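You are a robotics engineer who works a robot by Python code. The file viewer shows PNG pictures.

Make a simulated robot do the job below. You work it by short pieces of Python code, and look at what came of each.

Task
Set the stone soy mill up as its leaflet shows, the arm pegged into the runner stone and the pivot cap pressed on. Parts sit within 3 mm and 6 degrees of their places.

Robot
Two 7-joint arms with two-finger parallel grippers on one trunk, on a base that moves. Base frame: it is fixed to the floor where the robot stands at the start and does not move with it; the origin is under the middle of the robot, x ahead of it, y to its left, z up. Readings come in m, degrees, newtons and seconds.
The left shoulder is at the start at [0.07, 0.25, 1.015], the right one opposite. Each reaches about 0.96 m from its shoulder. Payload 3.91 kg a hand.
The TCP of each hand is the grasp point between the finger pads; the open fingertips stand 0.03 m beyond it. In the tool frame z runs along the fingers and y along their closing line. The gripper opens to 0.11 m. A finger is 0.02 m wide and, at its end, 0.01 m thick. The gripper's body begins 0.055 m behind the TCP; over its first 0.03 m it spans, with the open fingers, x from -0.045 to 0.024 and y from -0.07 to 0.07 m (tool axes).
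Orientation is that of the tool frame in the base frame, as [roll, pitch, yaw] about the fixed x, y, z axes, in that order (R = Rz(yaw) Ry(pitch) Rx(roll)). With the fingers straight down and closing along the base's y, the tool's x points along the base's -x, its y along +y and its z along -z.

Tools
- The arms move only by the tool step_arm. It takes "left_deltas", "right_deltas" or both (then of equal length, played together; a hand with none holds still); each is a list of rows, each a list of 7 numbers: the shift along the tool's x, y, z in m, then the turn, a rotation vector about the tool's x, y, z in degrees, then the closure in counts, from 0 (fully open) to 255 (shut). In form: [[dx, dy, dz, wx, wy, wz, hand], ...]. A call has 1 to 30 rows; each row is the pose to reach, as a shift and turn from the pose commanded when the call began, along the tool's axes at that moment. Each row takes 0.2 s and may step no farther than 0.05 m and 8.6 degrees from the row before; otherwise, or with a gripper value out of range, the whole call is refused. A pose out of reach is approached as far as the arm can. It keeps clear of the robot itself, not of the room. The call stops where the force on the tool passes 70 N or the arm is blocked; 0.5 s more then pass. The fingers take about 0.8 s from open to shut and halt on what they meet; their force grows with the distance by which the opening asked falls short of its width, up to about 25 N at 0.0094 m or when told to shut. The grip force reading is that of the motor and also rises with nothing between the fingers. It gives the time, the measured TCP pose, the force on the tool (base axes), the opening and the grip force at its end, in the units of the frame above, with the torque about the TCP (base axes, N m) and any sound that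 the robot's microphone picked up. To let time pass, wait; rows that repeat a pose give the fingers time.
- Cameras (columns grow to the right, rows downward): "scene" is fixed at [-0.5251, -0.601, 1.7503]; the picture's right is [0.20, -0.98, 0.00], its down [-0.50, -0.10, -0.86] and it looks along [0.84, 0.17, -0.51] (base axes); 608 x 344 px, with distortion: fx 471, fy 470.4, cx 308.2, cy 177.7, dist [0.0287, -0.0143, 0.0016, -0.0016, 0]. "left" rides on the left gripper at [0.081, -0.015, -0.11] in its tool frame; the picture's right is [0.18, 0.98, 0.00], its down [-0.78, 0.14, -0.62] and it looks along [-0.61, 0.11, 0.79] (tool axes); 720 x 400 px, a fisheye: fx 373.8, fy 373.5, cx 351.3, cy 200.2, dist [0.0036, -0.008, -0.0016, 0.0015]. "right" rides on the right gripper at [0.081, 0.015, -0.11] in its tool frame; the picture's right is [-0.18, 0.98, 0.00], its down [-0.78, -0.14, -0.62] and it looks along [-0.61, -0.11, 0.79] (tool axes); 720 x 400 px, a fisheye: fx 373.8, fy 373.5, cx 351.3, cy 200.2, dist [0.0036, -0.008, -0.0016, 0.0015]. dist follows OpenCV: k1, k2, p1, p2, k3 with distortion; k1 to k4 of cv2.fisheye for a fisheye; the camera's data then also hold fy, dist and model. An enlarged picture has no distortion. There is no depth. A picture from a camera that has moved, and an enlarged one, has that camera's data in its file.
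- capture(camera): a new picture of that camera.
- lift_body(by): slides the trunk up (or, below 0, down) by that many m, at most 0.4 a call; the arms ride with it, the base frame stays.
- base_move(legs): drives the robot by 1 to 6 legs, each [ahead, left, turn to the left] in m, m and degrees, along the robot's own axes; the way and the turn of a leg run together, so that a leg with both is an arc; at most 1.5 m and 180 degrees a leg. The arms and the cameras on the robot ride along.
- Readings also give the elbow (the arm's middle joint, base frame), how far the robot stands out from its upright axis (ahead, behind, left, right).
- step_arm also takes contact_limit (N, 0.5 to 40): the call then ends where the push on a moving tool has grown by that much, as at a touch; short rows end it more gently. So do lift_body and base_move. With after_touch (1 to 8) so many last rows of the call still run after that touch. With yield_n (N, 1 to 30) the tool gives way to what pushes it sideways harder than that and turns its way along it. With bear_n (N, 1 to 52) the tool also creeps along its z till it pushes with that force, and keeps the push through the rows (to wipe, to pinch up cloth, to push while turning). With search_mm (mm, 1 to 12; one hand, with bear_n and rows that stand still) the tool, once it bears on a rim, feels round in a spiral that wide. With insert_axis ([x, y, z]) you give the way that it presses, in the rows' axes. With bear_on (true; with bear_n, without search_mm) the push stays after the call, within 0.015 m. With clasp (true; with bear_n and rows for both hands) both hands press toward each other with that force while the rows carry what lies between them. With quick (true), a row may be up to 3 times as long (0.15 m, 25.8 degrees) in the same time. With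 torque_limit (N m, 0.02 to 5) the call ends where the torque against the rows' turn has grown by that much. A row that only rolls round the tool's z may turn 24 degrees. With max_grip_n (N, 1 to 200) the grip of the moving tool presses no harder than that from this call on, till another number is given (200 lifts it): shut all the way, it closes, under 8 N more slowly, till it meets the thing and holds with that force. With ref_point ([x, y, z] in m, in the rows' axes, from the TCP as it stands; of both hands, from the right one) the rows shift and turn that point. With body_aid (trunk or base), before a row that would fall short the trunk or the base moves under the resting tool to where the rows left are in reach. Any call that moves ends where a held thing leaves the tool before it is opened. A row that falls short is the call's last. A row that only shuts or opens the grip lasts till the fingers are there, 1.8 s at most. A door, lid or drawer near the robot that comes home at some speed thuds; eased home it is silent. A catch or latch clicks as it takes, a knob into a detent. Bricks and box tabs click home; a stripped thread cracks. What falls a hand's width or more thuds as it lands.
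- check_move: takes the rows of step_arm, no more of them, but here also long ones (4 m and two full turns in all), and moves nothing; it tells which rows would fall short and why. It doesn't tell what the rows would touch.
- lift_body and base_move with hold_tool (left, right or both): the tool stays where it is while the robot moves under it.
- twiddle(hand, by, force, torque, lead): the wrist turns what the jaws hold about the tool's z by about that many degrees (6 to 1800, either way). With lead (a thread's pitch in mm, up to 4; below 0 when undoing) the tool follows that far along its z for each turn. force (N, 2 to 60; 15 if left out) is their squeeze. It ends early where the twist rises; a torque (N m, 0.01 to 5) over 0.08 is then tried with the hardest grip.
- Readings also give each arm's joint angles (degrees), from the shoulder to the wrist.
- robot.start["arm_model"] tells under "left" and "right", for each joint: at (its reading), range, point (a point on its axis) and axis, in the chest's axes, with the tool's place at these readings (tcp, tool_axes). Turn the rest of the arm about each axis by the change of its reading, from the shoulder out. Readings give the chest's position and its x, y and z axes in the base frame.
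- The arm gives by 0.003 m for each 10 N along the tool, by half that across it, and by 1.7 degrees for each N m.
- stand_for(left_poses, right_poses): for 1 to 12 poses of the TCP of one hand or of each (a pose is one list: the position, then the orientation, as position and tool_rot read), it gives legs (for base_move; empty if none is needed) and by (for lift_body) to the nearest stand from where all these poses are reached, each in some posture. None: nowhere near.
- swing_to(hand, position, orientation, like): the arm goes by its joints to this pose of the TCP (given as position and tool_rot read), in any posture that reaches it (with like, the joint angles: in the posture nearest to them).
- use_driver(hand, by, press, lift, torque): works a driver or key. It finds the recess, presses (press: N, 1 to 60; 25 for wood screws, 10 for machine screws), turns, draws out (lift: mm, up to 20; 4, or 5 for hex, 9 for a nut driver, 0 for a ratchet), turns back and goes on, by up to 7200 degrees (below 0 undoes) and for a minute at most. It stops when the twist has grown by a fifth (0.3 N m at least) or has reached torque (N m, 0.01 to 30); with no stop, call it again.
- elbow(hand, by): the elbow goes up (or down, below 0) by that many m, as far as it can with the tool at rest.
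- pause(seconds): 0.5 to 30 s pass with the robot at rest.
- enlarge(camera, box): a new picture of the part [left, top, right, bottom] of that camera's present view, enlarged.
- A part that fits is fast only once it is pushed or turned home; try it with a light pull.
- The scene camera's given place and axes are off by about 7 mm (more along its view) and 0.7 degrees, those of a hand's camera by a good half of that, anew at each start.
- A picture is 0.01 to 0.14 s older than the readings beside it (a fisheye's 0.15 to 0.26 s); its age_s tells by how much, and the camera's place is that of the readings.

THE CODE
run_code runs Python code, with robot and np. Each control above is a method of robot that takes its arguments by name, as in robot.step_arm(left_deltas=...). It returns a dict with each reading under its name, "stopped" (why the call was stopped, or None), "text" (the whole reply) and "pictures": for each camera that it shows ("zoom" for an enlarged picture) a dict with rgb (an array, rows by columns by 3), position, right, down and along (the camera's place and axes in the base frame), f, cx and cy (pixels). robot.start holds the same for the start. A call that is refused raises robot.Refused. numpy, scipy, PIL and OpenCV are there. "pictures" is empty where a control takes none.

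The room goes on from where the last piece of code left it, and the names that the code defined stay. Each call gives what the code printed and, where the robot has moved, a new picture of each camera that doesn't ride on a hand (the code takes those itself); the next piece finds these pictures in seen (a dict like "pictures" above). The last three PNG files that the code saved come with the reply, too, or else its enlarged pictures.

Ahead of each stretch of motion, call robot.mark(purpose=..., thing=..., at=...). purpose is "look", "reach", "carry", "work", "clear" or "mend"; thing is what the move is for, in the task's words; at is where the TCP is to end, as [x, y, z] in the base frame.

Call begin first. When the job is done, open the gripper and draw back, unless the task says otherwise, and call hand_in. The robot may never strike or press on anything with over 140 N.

Request:
begin()

```text
The code runs in /workdir/runs/start0.
time: 0.0
left_position: [0.6303, 0.2115, 1.1825]
left_tool_rot: [-180.0, -0.1, -179.9]
left_force: [0.1, 0.0, -1.2]
left_wrist_torque: [-0.02, 0.0, -0.03]
left_finger_gap: 0.1097
left_gripper_force: 0.1
left_joint angles: [122.9, 29.1, -89.8, 67.7, 111.8, -115.2, 43.5]
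left_elbow: [0.3719, 0.425, 1.2108]
right_position: [0.4863, -0.314, 1.1639]
right_tool_rot: [180.0, -0.1, -180.0]
right_force: [-0.3, -0.3, 0.0]
right_wrist_torque: [0.01, -0.01, 0.04]
right_finger_gap: 0.1099
right_gripper_force: 0.0
right_joint angles: [133.0, 53.0, -94.4, 97.6, -58.7, 115.3, -129.3]
right_elbow: [0.2584, -0.5562, 1.1898]
trunk travel left (down, up): [-0.45, 0.49]
robot x, y, heading: [-0.002, -0.0005, 0.1]
stands out: [0.687, 0.29, 0.5, 0.634]
chest position: [0.0038, -0.0008, 1.0135]
chest axes: [[1.0, 0.0, -0.0038], [0.0, 1.0, 0.0005], [0.0038, -0.0005, 1.0]]
at 0 s; pictures: scene
```

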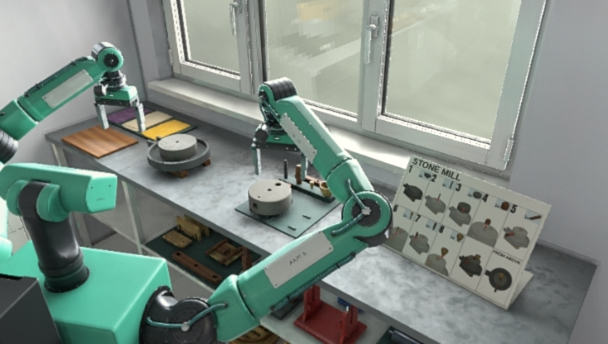

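```python
from PIL import Image
import os
print(os.getcwd())
def sv(p,name,scale=1):
    im=Image.fromarray(np.asarray(p['rgb']).astype('uint8'))
    if scale!=1: im=im.resize((int(im.width*scale),int(im.height*scale)),Image.LANCZOS)
    im.save(name)
z=robot.enlarge(camera='scene',box=[380,145,560,315]); print(z['text']); p=z['pictures']['zoom']; print(p['rgb'].shape); sv(p,'leaf.png')
z=robot.enlarge(camera='scene',box=[225,145,355,245]); sv(z['pictures']['zoom'],'parts.png')
z=robot.enlarge(camera='scene',box=[130,115,230,190]); sv(z['pictures']['zoom'],'base.png')
print({k:v for k,v in robot.start.items() if k not in('pictures',)})
```

```text
/workdir/runs/start0
2.04 times; it has an f, cx and cy of its own
(346, 608, 3)
{'stopped': None, 'text': 'time: 0.0\nleft_position: [0.6303, 0.2115, 1.1825]\nleft_tool_rot: [-180.0, -0.1, -179.9]\nleft_force: [0.1, 0.0, -1.2]\nleft_wrist_torque: [-0.02, 0.0, -0.03]\nleft_finger_gap: 0.1097\nleft_gripper_force: 0.1\nleft_joint angles: [122.9, 29.1, -89.8, 67.7, 111.8, -115.2, 43.5]\nleft_elbow: [0.3719, 0.425, 1.2108]\nright_position: [0.4863, -0.314, 1.1639]\nright_tool_rot: [180.0, -0.1, -180.0]\nright_force: [-0.3, -0.3, 0.0]\nright_wrist_torque: [0.01, -0.01, 0.04]\nright_finger_gap: 0.1099\nright_gripper_force: 0.0\nright_joint angles: [133.0, 53.0, -94.4, 97.6, -58.7, 115.3, -129.3]\nright_elbow: [0.2584, -0.5562, 1.1898]\ntrunk travel left (down, up): [-0.45, 0.49]\nrobot x, y, heading: [-0.002, -0.0005, 0.1]\nstands out: [0.687, 0.29, 0.5, 0.634]\nchest position: [0.0038, -0.0008, 1.0135]\nchest axes: [[1.0, 0.0, -0.0038], [0.0, 1.0, 0.0005], [0.0038, -0.0005, 1.0]]', 'time': 0.0, 'left_position': [0.6303, 0.2115, 1.1825], 'left_tool_rot': [-180.0, -0.1, -179.9], 'left_force': [0.1, 0.0, -1.2], 'left_wrist_torque': [-0.02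, 0.0, -0.03], 'left_finger_gap': 0.1097, 'left_gripper_force': 0.1, 'left_joint angles': [122.9, 29.1, -89.8, 67.7, 111.8, -115.2, 43.5], 'left_elbow': [0.3719, 0.425, 1.2108], 'right_position': [0.4863, -0.314, 1.1639], 'right_tool_rot': [180.0, -0.1, -180.0], 'right_force': [-0.3, -0.3, 0.0], 'right_wrist_torque': [0.01, -0.01, 0.04], 'right_finger_gap': 0.1099, 'right_gripper_force': 0.0, 'right_joint angles': [133.0, 53.0, -94.4, 97.6, -58.7, 115.3, -129.3], 'right_elbow': [0.2584, -0.5562, 1.1898], 'trunk travel left (down, up)': [-0.45, 0.49], 'robot x, y, heading': [-0.002, -0.0005, 0.1], 'stands out': [0.687, 0.29, 0.5, 0.634], 'chest position': [0.0038, -0.0008, 1.0135], 'chest axes': [[1.0, 0.0, -0.0038], [0.0, 1.0, 0.0005], [0.0038, -0.0005, 1.0]], 'arm_model': {'left': {'at': [122.88, 29.12, -89.77, 67.66, 111.77, -115.21, 43.54], 'range': [[-66.0, 170.0], [-23.0, 147.0], [-147.0, 147.0], [2.0, 144.0], [-164.0, 164.0], [-115.0, 115.0], [-172.0, 172.0]], 'point': [[0.0662, 0.1749, 0.0005], [0.0662, 0.2505, 0.0005], [0.154, 0.309, 0.0577], [0.367, 0.4278, 0.1965], [0.4548, 0.3697, 0.2543], [0.6192, 0.213, 0.3626], [0.6195, 0.213, 0.3076]], 'axis': [[0.0, -1.0, 0.0005], [-0.546, 0.0004, 0.8378], [-0.7319, -0.4869, -0.4767], [0.5476, -0.0039, -0.8367], [-0.6532, 0.6229, -0.4305], [-0.6887, -0.7251, -0.0041], [-0.0064, 0.0005, 1.0]], 'slides': [False, False, False, False, False, False, False], 'tcp': [0.6204, 0.2129, 0.1726], 'tool_axes': [[-1.0, -0.0003, -0.0064], [-0.0003, 1.0, -0.0005], [0.0064, -0.0005, -1.0]]}, 'right': {'at': [133.0, 53.01, -94.45, 97.57, -58.73, 115.26, -129.28], 'range': [[-66.0, 170.0], [-23.0, 147.0], [-147.0, 147.0], [2.0, 144.0], [-164.0, 164.0], [-115.0, 115.0], [-172.0, 172.0]], 'point': [[0.0662, -0.1739, 0.0007], [0.0662, -0.2495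, 0.0007], [0.1188, -0.3453, 0.0502], [0.2542, -0.5569, 0.1754], [0.3321, -0.4883, 0.2358], [0.4755, -0.3121, 0.344], [0.4759, -0.3122, 0.289]], 'axis': [[0.0, -1.0, 0.0005], [0.6848, -0.0004, -0.7288], [0.4384, -0.7986, 0.4124], [-0.6375, 0.0471, 0.769], [0.5702, 0.7, 0.4299], [-0.7737, 0.6335, -0.0053], [0.0064, -0.0006, -1.0]], 'slides': [False, False, False, False, False, False, False], 'tcp': [0.4767, -0.3122, 0.154], 'tool_axes': [[-1.0, 0.0005, -0.0064], [0.0005, 1.0, -0.0006], [0.0064, -0.0006, -1.0]]}}}
at 0 s; pictures: leaf.png, parts.png, base.png
```

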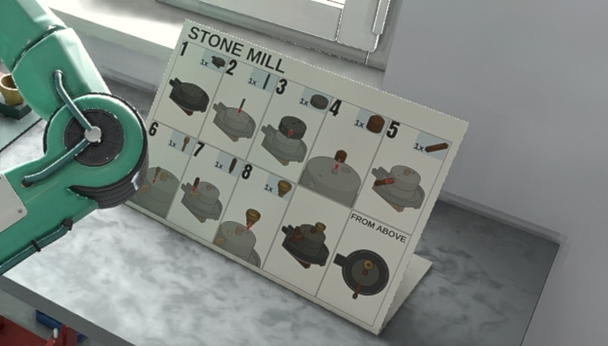

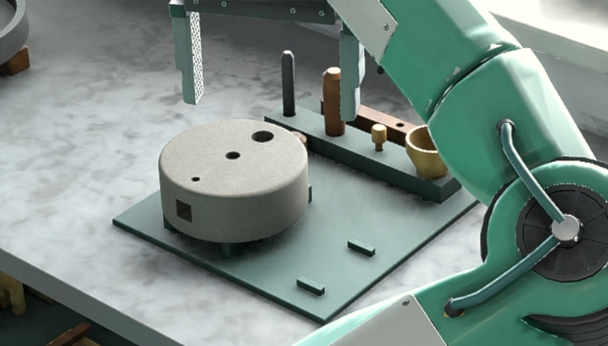

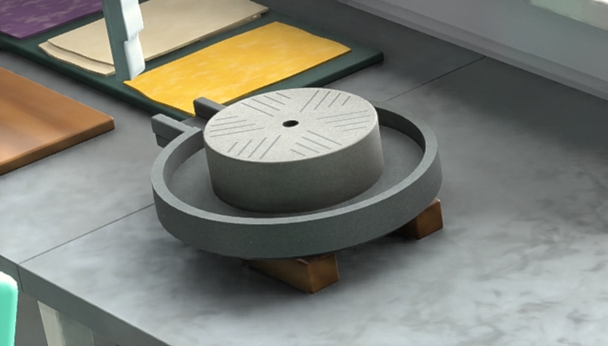

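```python
def zoom(cam,box,name=None,scale=1):
    z=robot.enlarge(camera=cam,box=box); p=z['pictures']['zoom']
    if name: sv(p,name,scale)
    return p
zoom('scene',[390,152,480,222],'l1.png',2)
zoom('scene',[460,175,555,255],'l2.png',2)
zoom('scene',[380,198,470,283],'l3.png',2)
```

```text
at 0 s; pictures: l1.png, l2.png, l3.png
```

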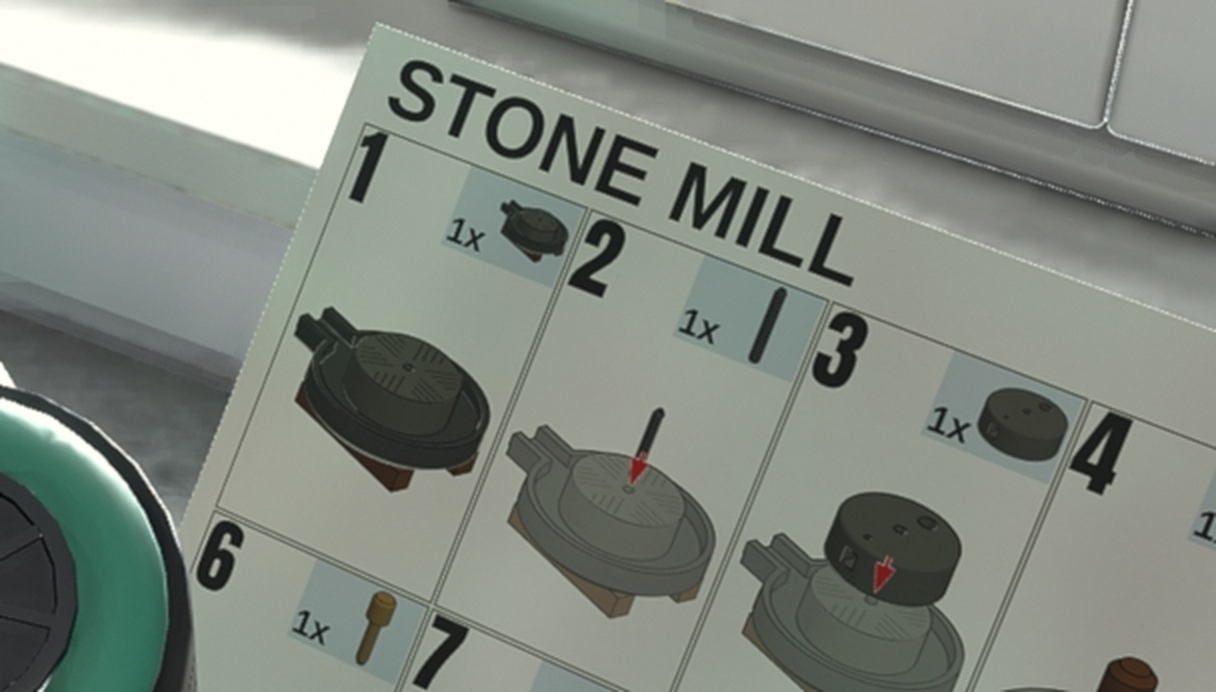

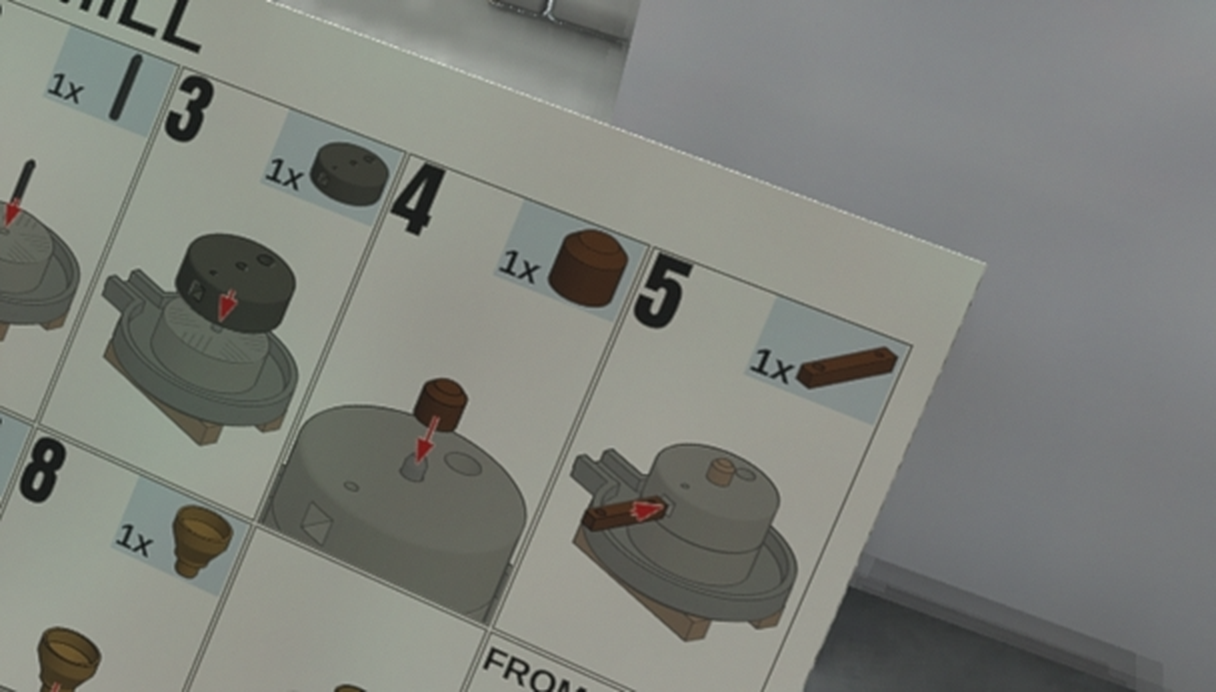

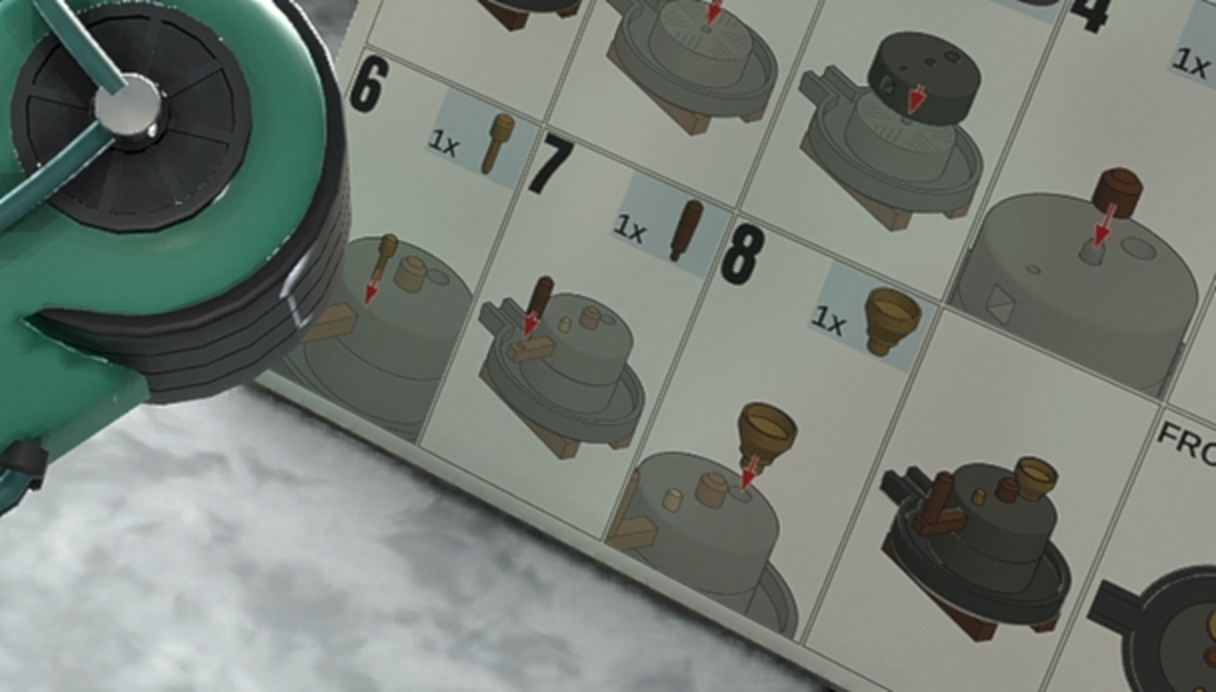

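```python
zoom('scene',[440,228,535,310],'l4.png',2)
cl=robot.capture(camera='left'); cr=robot.capture(camera='right')
L0=cl['pictures']['left']; R0=cr['pictures']['right']
print({k:v for k,v in L0.items() if k!='rgb'}); print({k:v for k,v in R0.items() if k!='rgb'})
sv(L0,'L0.png',1.5); sv(R0,'R0.png',1.5)
```

```text
{'position': array([0.549 , 0.197 , 1.2922]), 'right': array([-1.789e-01,  9.838e-01,  7.000e-04]), 'down': array([0.7761, 0.1407, 0.6148]), 'along': array([ 0.6048,  0.1105, -0.7887]), 'f': 373.8, 'cx': 351.3, 'cy': 200.2, 'fy': 373.5, 'dist': array([ 0.0036, -0.008 , -0.0016,  0.0015]), 'model': 'fisheye', 'age_s': 0.187}
{'position': array([ 0.4056, -0.3005,  1.2741]), 'right': array([0.1793, 0.9838, 0.0019]), 'down': array([ 0.7754, -0.1425,  0.615 ]), 'along': array([ 0.6054, -0.1088, -0.7885]), 'f': 373.8, 'cx': 351.3, 'cy': 200.2, 'fy': 373.5, 'dist': array([ 0.0036, -0.008 , -0.0016,  0.0015]), 'model': 'fisheye', 'age_s': 0.241}
at 0 s; pictures: l4.png, L0.png, R0.png
```

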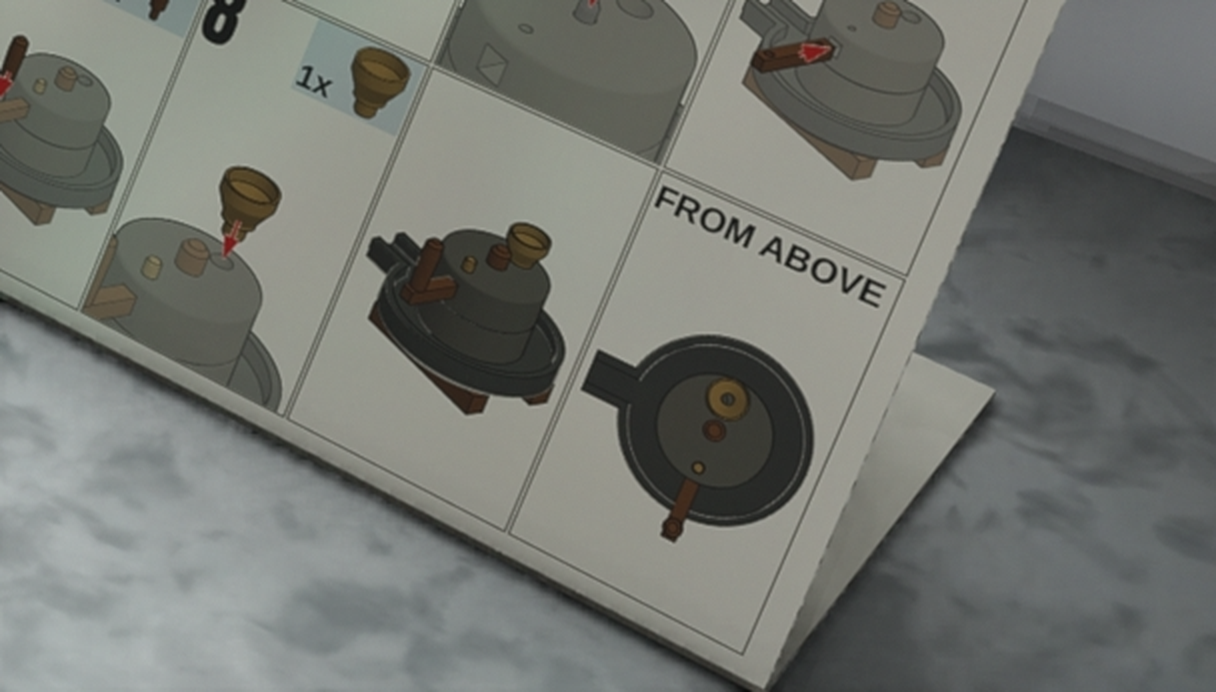

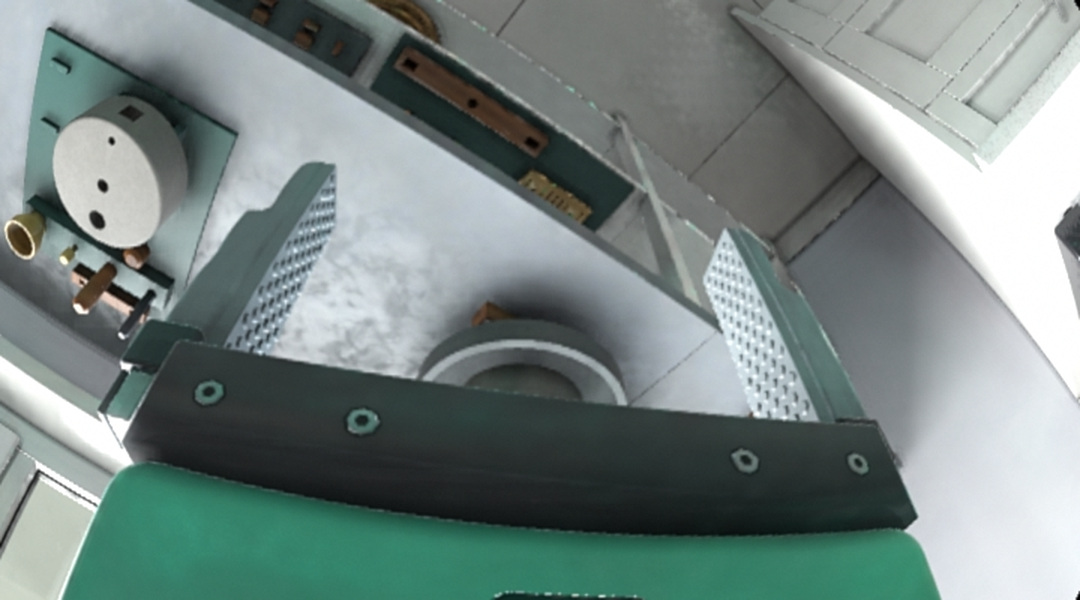

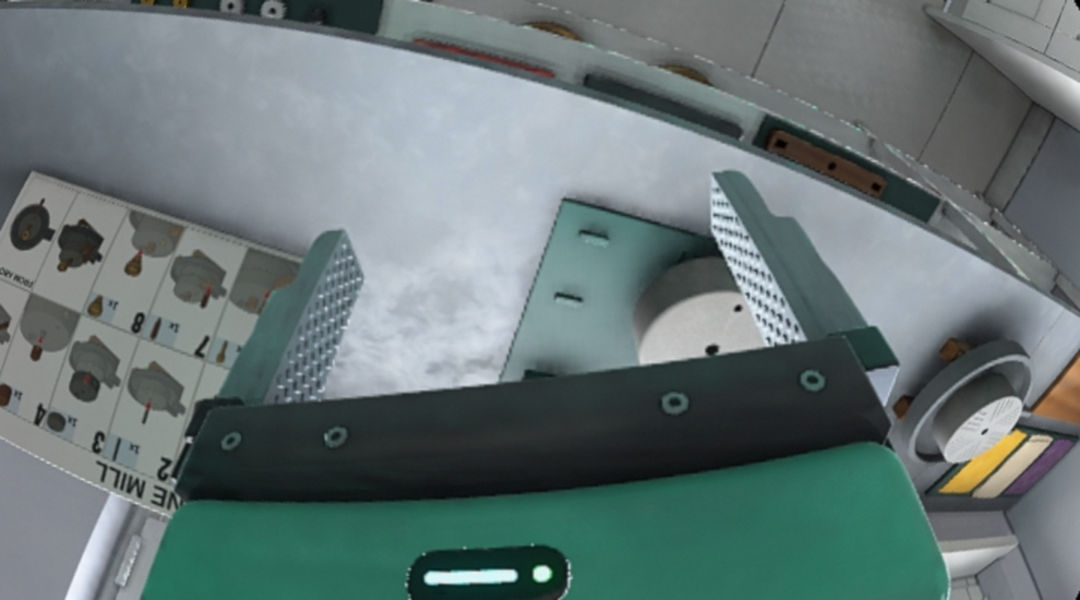

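```python
zl=zoom('left',[0,40,170,240],'a.png',2); print({k:v for k,v in zl.items() if k!='rgb'}, zl['rgb'].shape)
zr=zoom('right',[580,210,720,350],'b.png',2); print({k:v for k,v in zr.items() if k!='rgb'})
zs=zoom('scene',[270,148,345,208],'c.png',2); print({k:v for k,v in zs.items() if k!='rgb'})
print({k:v for k,v in robot.start['pictures']['scene'].items() if k!='rgb'})
```

```text
{'position': array([0.549 , 0.197 , 1.2922]), 'right': array([-1.789e-01,  9.838e-01,  7.000e-04]), 'down': array([0.7761, 0.1407, 0.6148]), 'along': array([ 0.6048,  0.1105, -0.7887]), 'f': 708.7, 'cx': 1094.7, 'cy': 554.0, 'age_s': 0.187} (720, 720, 3)
{'position': array([ 0.4056, -0.3005,  1.2741]), 'right': array([0.1793, 0.9838, 0.0019]), 'down': array([ 0.7754, -0.1425,  0.615 ]), 'along': array([ 0.6054, -0.1088, -0.7885]), 'f': 722.3, 'cx': -506.8, 'cy': 99.8, 'age_s': 0.241}
{'position': array([-0.5251, -0.601 ,  1.7503]), 'right': array([ 0.2029, -0.9792,  0.    ]), 'down': array([-0.5015, -0.1039, -0.8589]), 'along': array([ 0.841 ,  0.1743, -0.5122]), 'f': 2712.6, 'cx': 308.0, 'cy': 171.0, 'age_s': 0.047}
{'position': array([-0.5251, -0.601 ,  1.7503]), 'right': array([ 0.2029, -0.9792,  0.    ]), 'down': array([-0.5015, -0.1039, -0.8589]), 'along': array([ 0.841 ,  0.1743, -0.5122]), 'f': 471.0, 'cx': 308.2, 'cy': 177.7, 'fy': 470.4, 'dist': array([ 0.0287, -0.0143,  0.0016, -0.0016,  0.    ]), 'model': 'radial', 'age_s': 0.047}
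at 0 s; pictures: a.png, b.png, c.png
```

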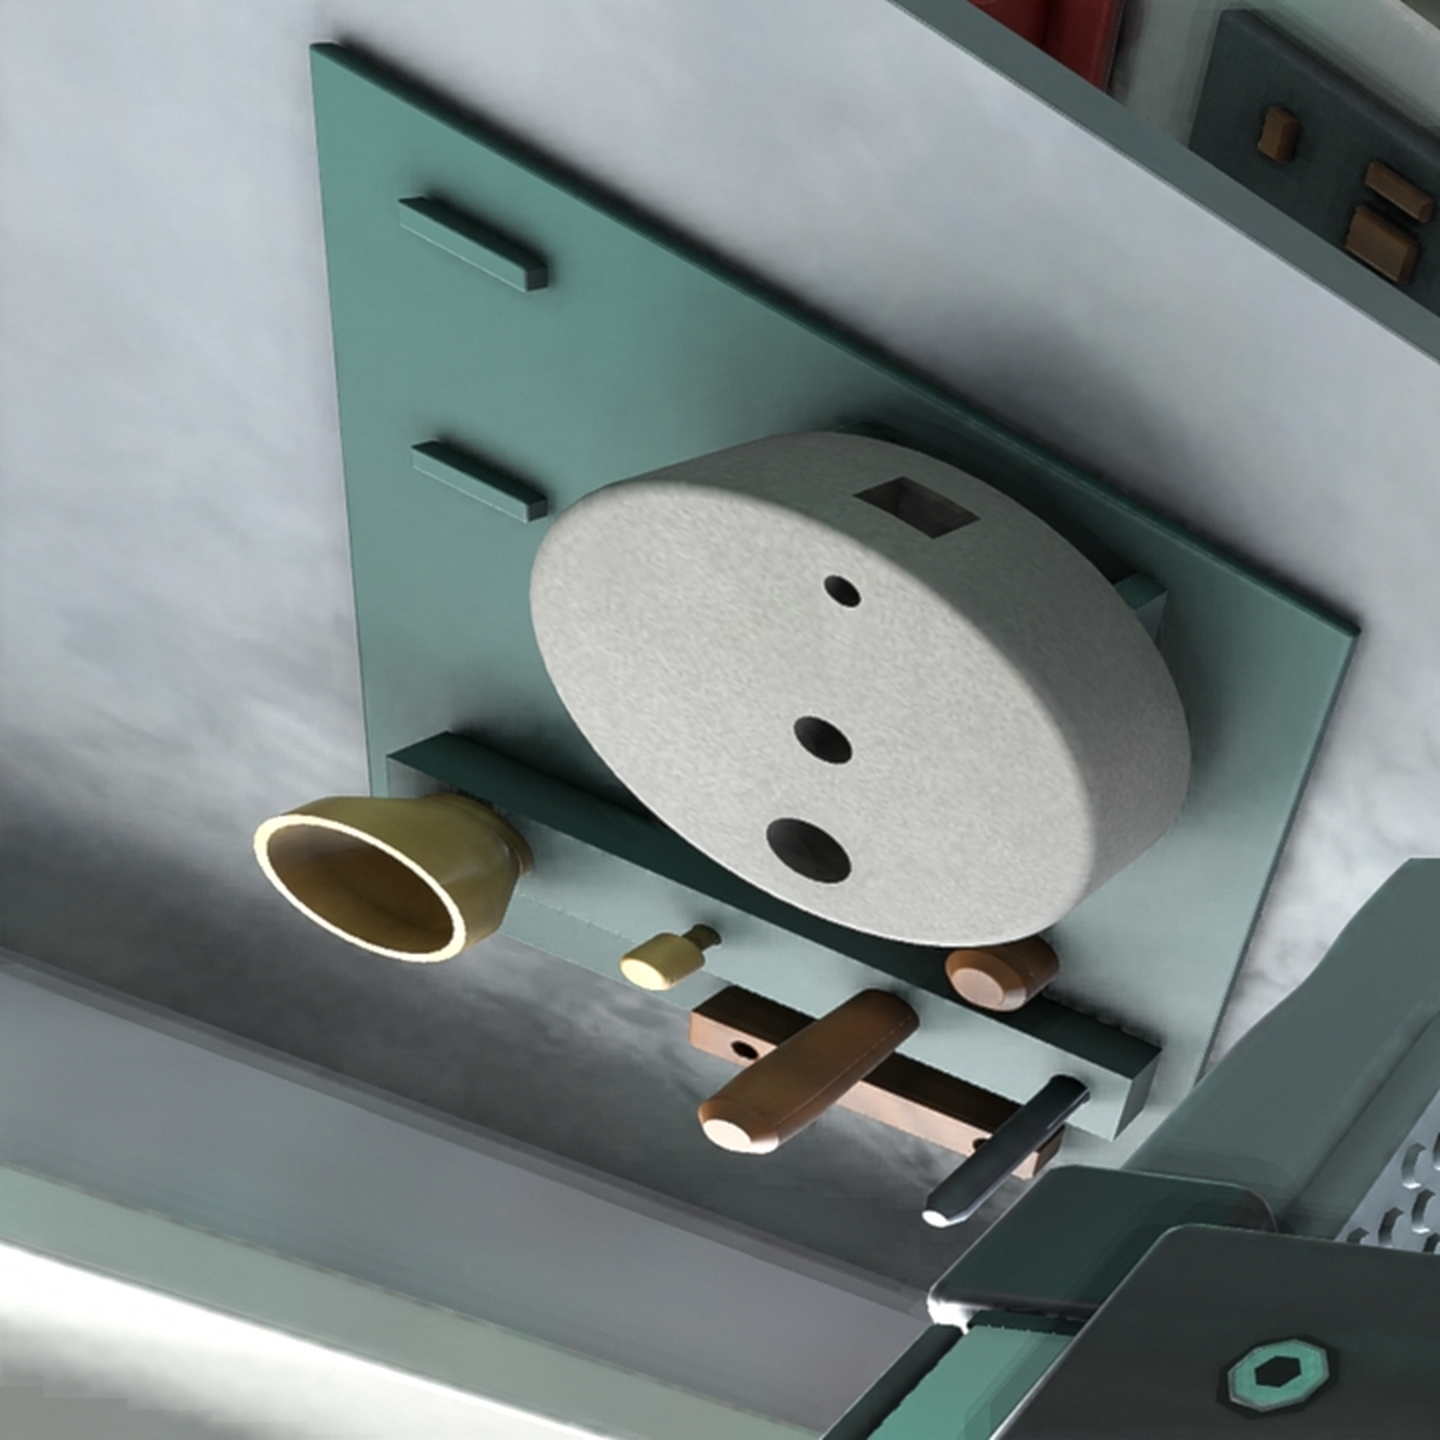

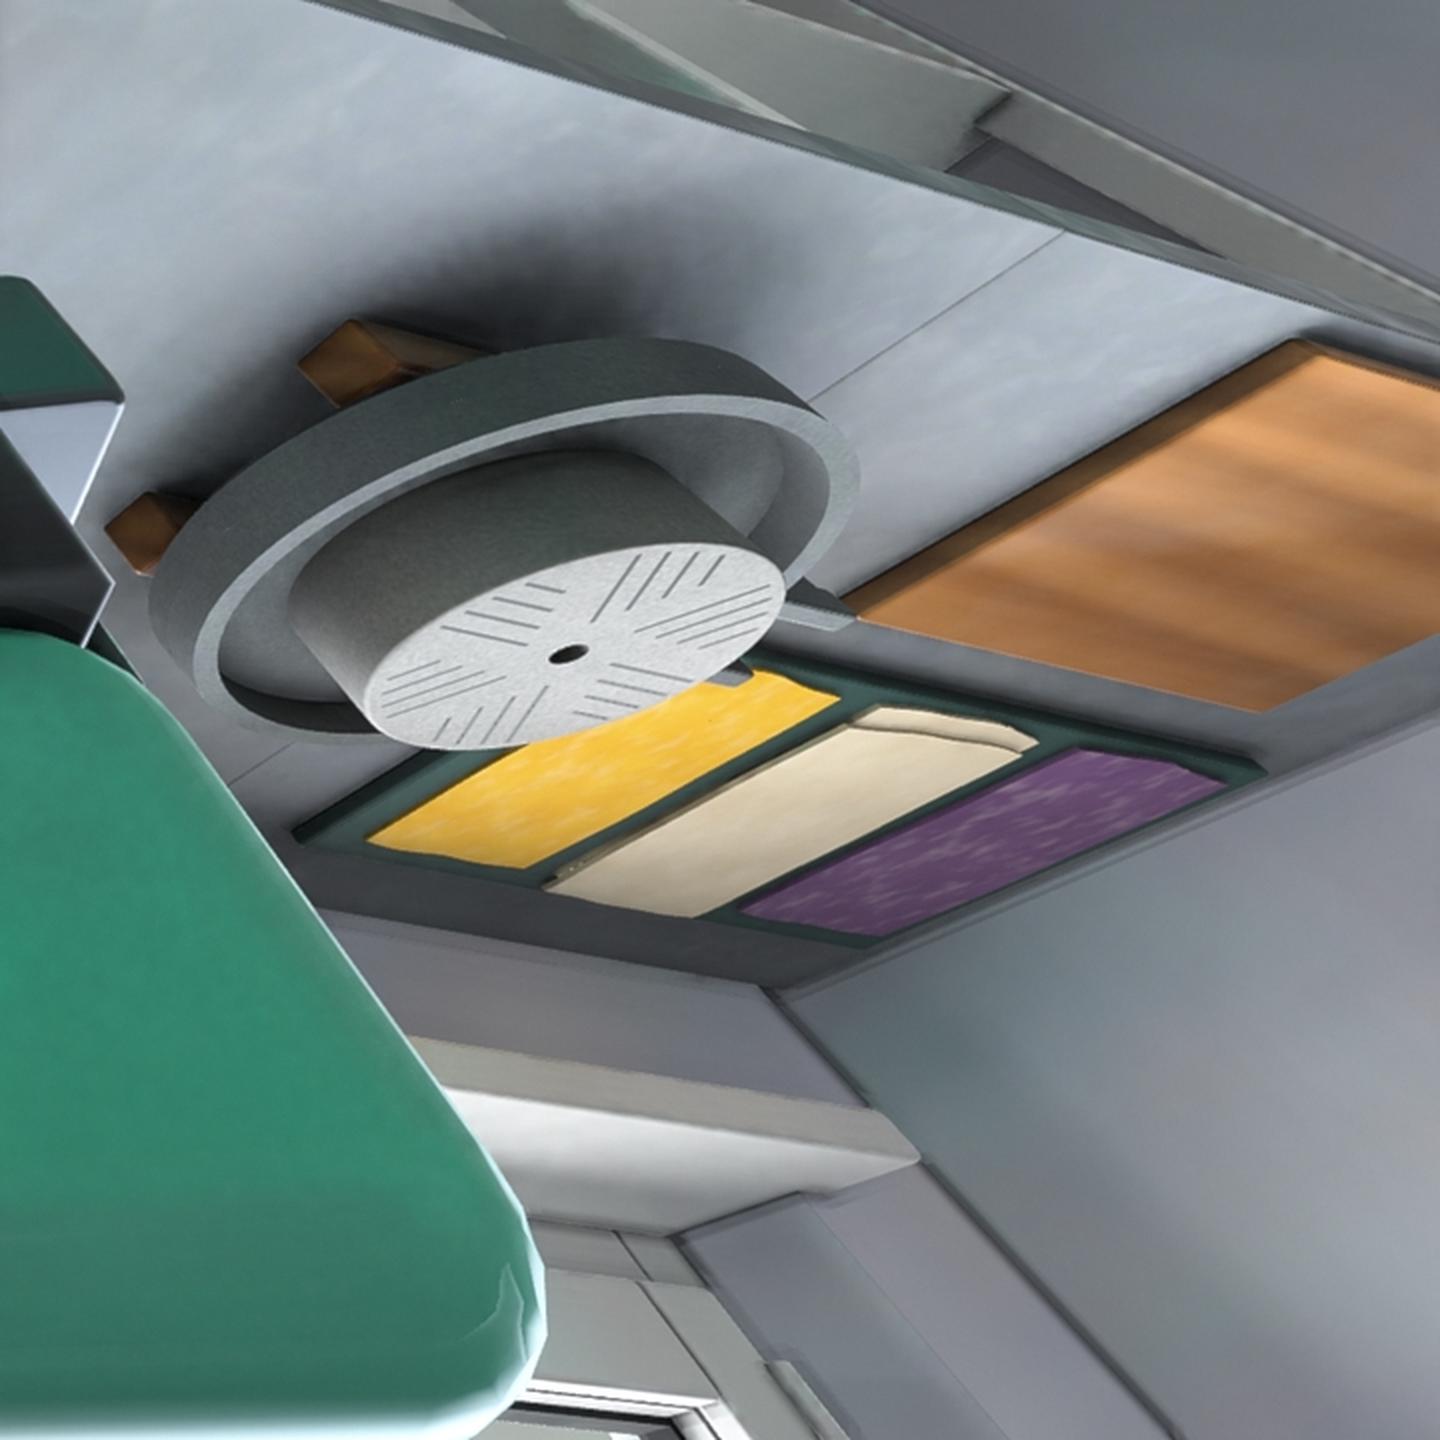

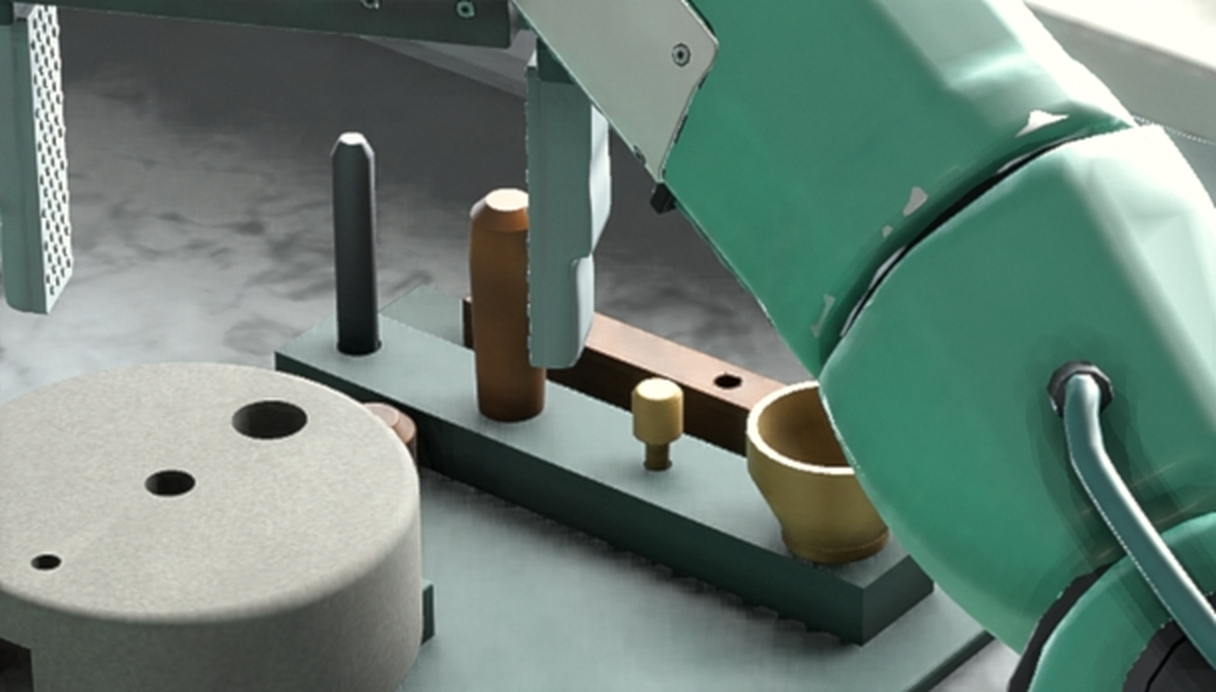

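```python
import cv2
from scipy.spatial.transform import Rotation as Rot
def ray(p,u,v):
    f=p['f']; fy=p.get('fy',f)
    if 'model' in p and p['model']=='fisheye':
        K=np.array([[f,0,p['cx']],[0,fy,p['cy']],[0,0,1.]])
        x,y=cv2.fisheye.undistortPoints(np.array([[[u,v]]],float),K,np.array(p['dist'],float))[0,0]
    elif 'model' in p and 'dist' in p:
        K=np.array([[f,0,p['cx']],[0,fy,p['cy']],[0,0,1.]])
        x,y=cv2.undistortPoints(np.array([[[u,v]]],float),K,np.array(p['dist'],float))[0,0]
    else:
        x=(u-p['cx'])/f; y=(v-p['cy'])/fy
    d=x*np.array(p['right'])+y*np.array(p['down'])+np.array(p['along'])
    return np.array(p['position'],float), d/np.linalg.norm(d)
def proj(p,P):
    d=np.array(P,float)-p['position']; c=np.array([d@p['right'],d@p['down'],d@p['along']])
    f=p['f']; fy=p.get('fy',f)
    if p.get('model')=='fisheye':
        r=np.hypot(c[0],c[1]); th=np.arctan2(r,c[2]); k=p['dist']
        td=th*(1+k[0]*th**2+k[1]*th**4+k[2]*th**6+k[3]*th**8)
        return np.array([p['cx']+f*td*c[0]/r,p['cy']+fy*td*c[1]/r])
    if p.get('model')=='radial':
        K=np.array([[f,0,p['cx']],[0,fy,p['cy']],[0,0,1.]])
        return cv2.projectPoints(c.reshape(1,1,3),np.zeros(3),np.zeros(3),K,np.array(p['dist'],float))[0][0,0]
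    return np.array([p['cx']+f*c[0]/c[2],p['cy']+fy*c[1]/c[2]])
def tri(rays):
    A=np.zeros((3,3));b=np.zeros(3)
    for o,d in rays:
        M=np.eye(3)-np.outer(d,d);A+=M;b+=M@o
    P=np.linalg.solve(A,b)
    return P,[round(float(np.linalg.norm(np.cross(P-o,d))*1000),1) for o,d in rays]
def onz(r,z):
    o,d=r; return o+d*(z-o[2])/d[2]
def r2(p,u,v,s=2): return ray(p,(u+.5)/s-.5,(v+.5)/s-.5)
np.set_printoptions(precision=4,suppress=True)
pairs={'stone c':((823,740),(170,483)),'feed':((808,850),(270,420)),'peghole':((842,591),(46,562)),
'pin top':((936,1218),(352,139)),'handle top':((728,1133),(506,200)),'peg top':((645,974),(657,389)),
'arm hole':((744,1049),(728,381)),'rack corner':((387,757),(862,587)),'rack corner2':((1130,1079),(276,353))}
for k,(a,b) in pairs.items():
    print(k,*tri([r2(zl,*a),r2(zs,*b)]))
zb=zoom('scene',[140,125,220,180],'a.png',2)
zr2=zoom('right',[340,120,520,260],'b.png',2)
zs2=zoom('scene',[228,165,348,240],'c.png',2)
```

```text
stone c [ 0.8025 -0.188   0.8751] [0.6, 0.6]
feed [ 0.8446 -0.2081  0.8748] [0.3, 0.3]
peghole [ 0.7519 -0.1642  0.8755] [0.9, 0.9]
pin top [ 0.9849 -0.1999  0.8983] [0.7, 0.7]
handle top [ 0.9542 -0.2583  0.8986] [0.4, 0.4]
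peg top [ 0.9287 -0.3129  0.849 ] [0.1, 0.1]
arm hole [ 0.9874 -0.3252  0.8187] [0.1, 0.1]
rack corner [ 0.8685 -0.3899  0.8223] [0.3, 0.3]
rack corner2 [ 0.9755 -0.1738  0.8184] [0.2, 0.2]
at 0 s; pictures: a.png, b.png, c.png
```

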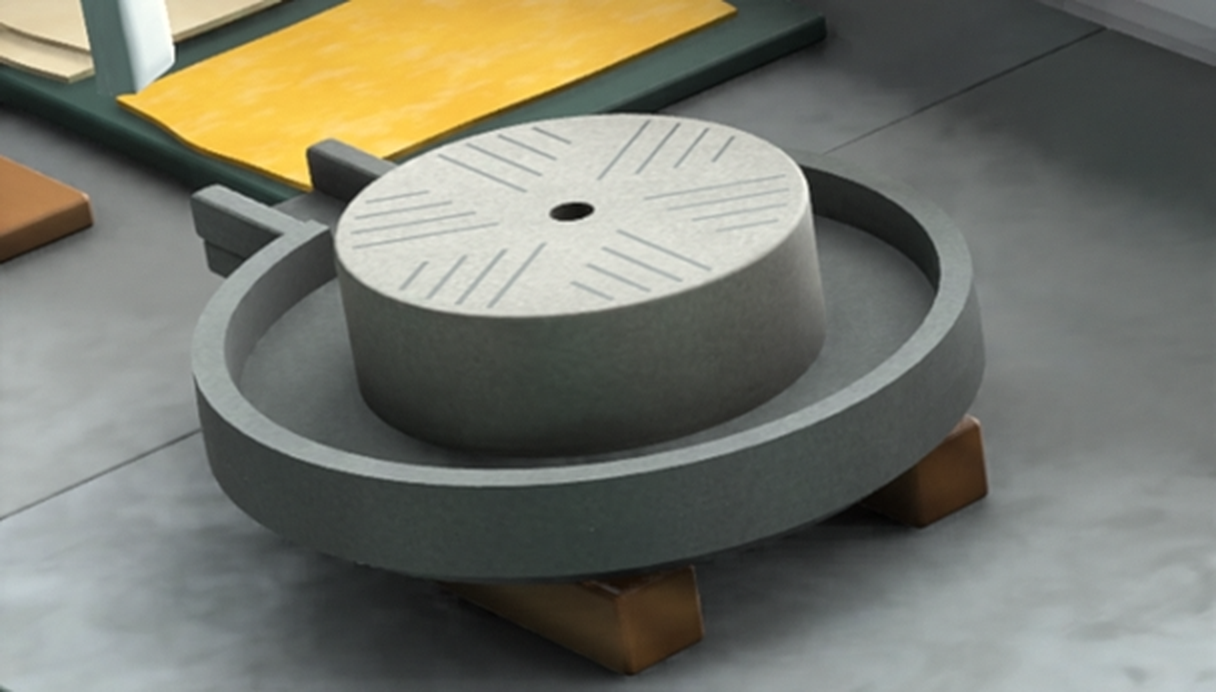

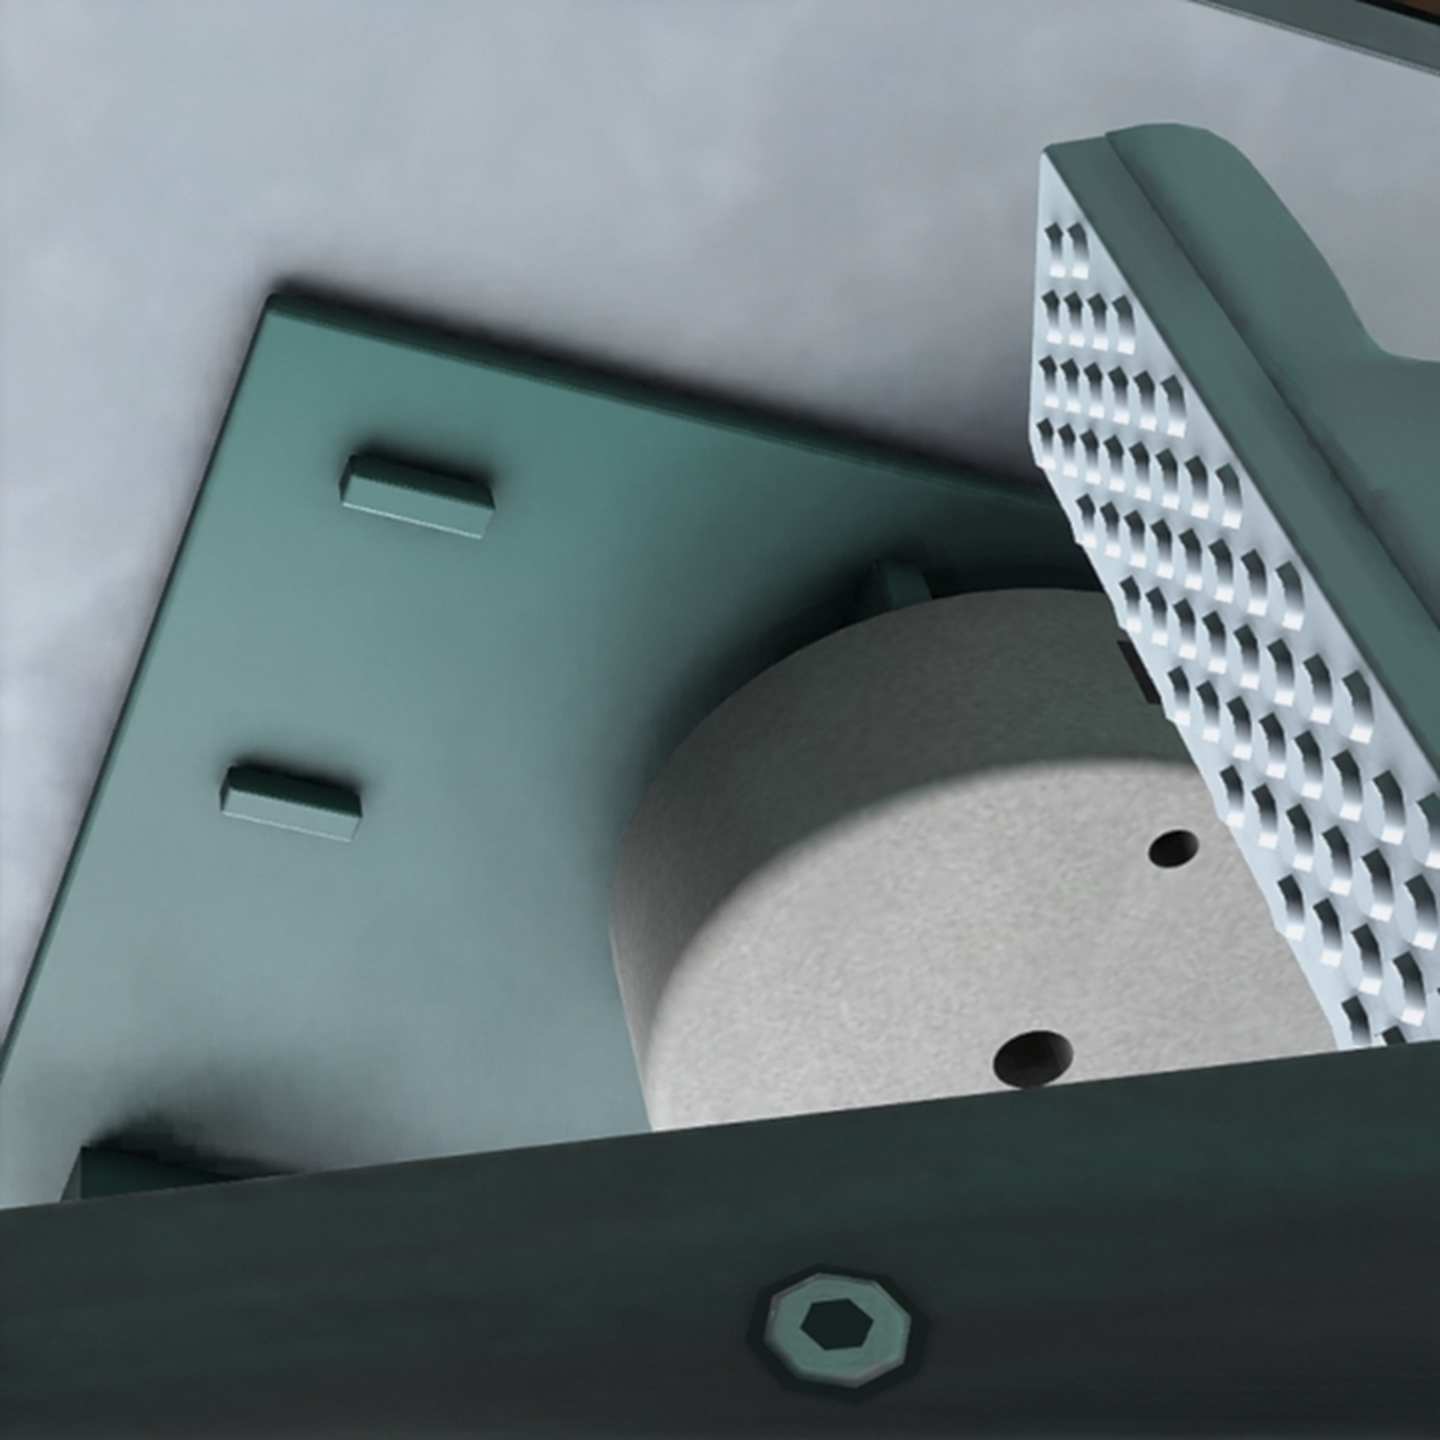

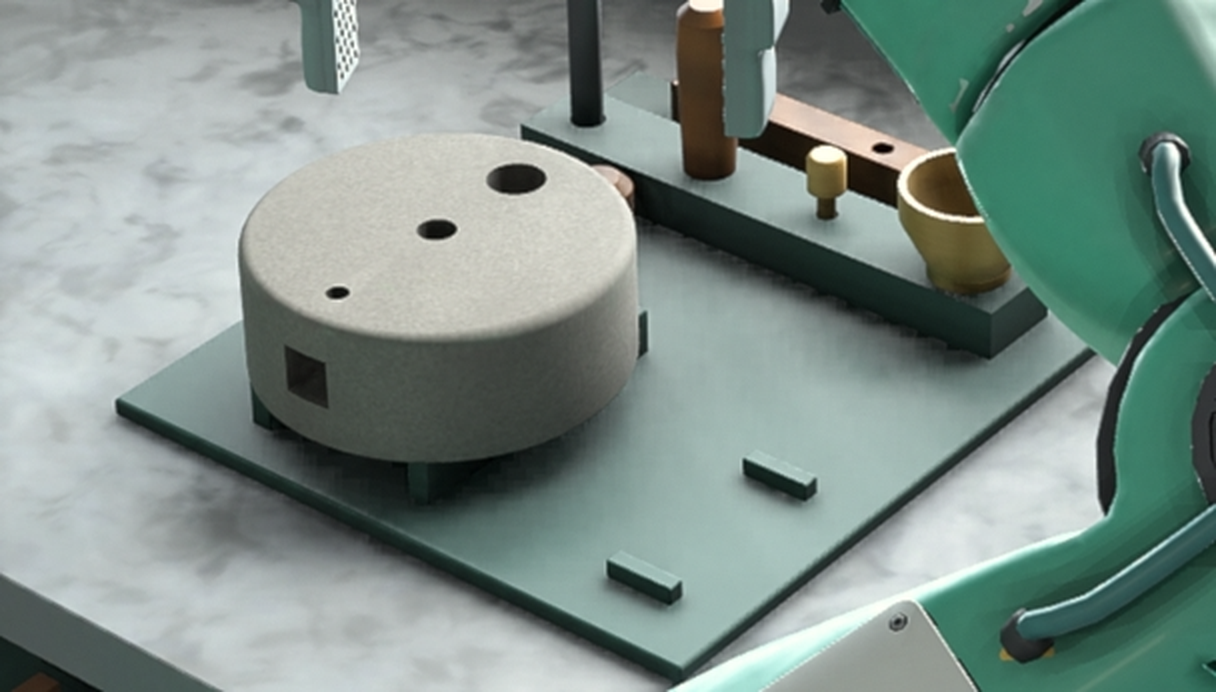

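```python
print('stone c',*tri([r2(zl,823,740),r2(zs,170,483),r2(zr2,1033,1058)]))
print('stone c lr',*tri([r2(zl,823,740),r2(zr2,1033,1058)]))
print('peghole',*tri([r2(zl,842,591),r2(zs,46,562),r2(zr2,1173,848)]))
print('peghole lr',*tri([r2(zl,842,591),r2(zr2,1173,848)]))
print('tray corner',*tri([r2(zl,311,47),r2(zs2,682,668),r2(zr2,268,305)]))
print('tray corner lr',*tri([r2(zl,311,47),r2(zr2,268,305)]))
print('tray corner2',*tri([r2(zl,1355,636),r2(zs2,116,402)]))
print('bed hole',*tri([r2(zr,568,654),r2(zb,572,211)]))
print('foot',*tri([r2(zr,352,320),r2(zb,632,675)]))
print('foot2',*tri([r2(zr,298,362),r2(zb,704,638)]))
print('foot3',*tri([r2(zr,148,492),r2(zb,920,527)]))
print('spout',*tri([r2(zr,854,619),r2(zb,190,193)]))
for n,a,b in [('sq1',(855,496),(326,364)),('sq2',(900,477),(328,408)),('sq3',(979,518),(288,388)),('sq4',(936,538),(285,345))]:
    print(n,*tri([r2(zl,*a),r2(zs2,*b)]))
c=np.array([0.8025,-0.188,0.875])
for uv in [(530,590),(660,485),(1085,850),(960,945),(700,850),(900,565)]:
    P=onz(r2(zl,*uv),0.873); print(P,np.linalg.norm((P-c)[:2]))
cb,_=tri([r2(zr,568,654),r2(zb,572,211)])
for uv in [(336,240),(570,114),(808,190),(520,316)]:
    P=onz(r2(zb,*uv),cb[2]); print(P,np.linalg.norm((P-cb)[:2]))
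```

```text
stone c [ 0.8023 -0.1859  0.8776] [1.6, 3.0, 3.8]
stone c lr [ 0.8004 -0.1836  0.8809] [1.8, 1.8]
peghole [ 0.7521 -0.1622  0.878 ] [2.0, 3.0, 3.9]
peghole lr [ 0.7506 -0.1599  0.8812] [2.2, 2.2]
tray corner [ 0.6535 -0.313   0.8019] [2.2, 3.5, 3.8]
tray corner lr [ 0.6517 -0.3092  0.8062] [1.5, 1.5]
tray corner2 [ 0.7763 -0.0624  0.7955] [1.9, 1.9]
bed hole [1.0372 0.2593 0.909 ] [5.8, 5.8]
foot [0.9391 0.2127 0.7992] [6.6, 6.6]
foot2 [0.962  0.1982 0.8005] [5.9, 5.9]
foot3 [1.0469 0.1604 0.7986] [6.1, 6.1]
spout [1.0945 0.4298 0.872 ] [6.9, 6.9]
sq1 [ 0.7303 -0.1651  0.8581] [1.3, 1.3]
sq2 [ 0.7296 -0.1651  0.8393] [1.1, 1.1]
sq3 [ 0.7387 -0.1465  0.8389] [1.6, 1.6]
sq4 [ 0.7391 -0.1465  0.8579] [1.5, 1.5]
[ 0.7682 -0.2547  0.873 ] 0.07501693743020894
[ 0.7296 -0.2038  0.873 ] 0.07463284311691891
[ 0.8293 -0.1202  0.873 ] 0.072902156288195
[ 0.8757 -0.1731  0.873 ] 0.07475658878728911
[ 0.8518 -0.2444  0.873 ] 0.07492753701601804
[ 0.7412 -0.146   0.873 ] 0.07429920316205303
[0.991  0.3176 0.909 ] 0.07447492517590035
[1.0916 0.2854 0.909 ] 0.060292253002833425
[1.0546 0.1861 0.909 ] 0.07517986029094785
[0.9545 0.2378 0.909 ] 0.08547114514468494
at 0 s; pictures: none, as the robot has not moved
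```

```python
S0=robot.start['pictures']['scene']
TH=np.radians(-26); U=np.array([np.cos(TH),np.sin(TH),0]); V=np.array([-np.sin(TH),np.cos(TH),0]); Z=np.array([0,0,1.])
def uv(P): return np.array([P@U,P@V,P[2]])
def xyz(u,v,z): return u*U+v*V+z*Z
for n,r in [('edge',r2(zs2,0,572)),('edge',r2(zs2,220,690)),('edgeL',r2(zl,890,0)),('edgeL',r2(zl,1440,365)),('edgeR',r2(zr,310,0)),('edgeR',r2(zr,1440,345)),('back',r2(zl,0,975)),('back',r2(zl,900,1315)),('corner',r2(zr,790,1005)),('tray',r2(zl,311,47)),('tray',r2(zl,1355,636))]:
    print(n,uv(onz(r,0.797)))
# ortho view of the table from each camera
def ortho(p,z,u0,u1,v0,v1,res=0.001):
    us=np.arange(u1,u0,-res); vs=np.arange(v1,v0,-res)
    UU,VV=np.meshgrid(us,vs,indexing='ij')
    P=UU[...,None]*U+VV[...,None]*V+z*Z
    d=P-p['position']; c=np.stack([d@p['right'],d@p['down'],d@p['along']],-1)
    f=p['f']; fy=p.get('fy',f)
    if p.get('model')=='fisheye':
        r=np.hypot(c[...,0],c[...,1]); th=np.arctan2(r,c[...,2]); k=p['dist']
        td=th*(1+k[0]*th**2+k[1]*th**4+k[2]*th**6+k[3]*th**8)
        mx=p['cx']+f*td*c[...,0]/r; my=p['cy']+fy*td*c[...,1]/r
    else:
        mx=p['cx']+f*c[...,0]/c[...,2]; my=p['cy']+fy*c[...,1]/c[...,2]
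    return cv2.remap(np.asarray(p['rgb']).astype('uint8'),mx.astype('float32'),my.astype('float32'),cv2.INTER_CUBIC)
Image.fromarray(ortho(zl,0.8187,0.88,1.10,-0.02,0.34,0.0003)).save('a.png')
lf=zoom('scene',[450,240,530,310]); sv(lf,'b.png',2)
lf2=zoom('right',[0,105,100,205]); sv(lf2,'c.png',1.5)
```

```text
edge [0.6228 0.2385 0.797 ]
edge [0.6223 0.1267 0.797 ]
edgeL [0.6179 0.1294 0.797 ]
edgeL [0.6186 0.2811 0.797 ]
edgeR [0.6272 0.4659 0.797 ]
edgeR [0.6343 1.1103 0.797 ]
back [ 1.1957 -0.1223  0.797 ]
back [1.2043 0.2048 0.797 ]
corner [1.2255 1.5079 0.797 ]
tray [0.7255 0.0005 0.797 ]
tray [0.7219 0.2853 0.797 ]
at 0 s; pictures: a.png, b.png, c.png
```

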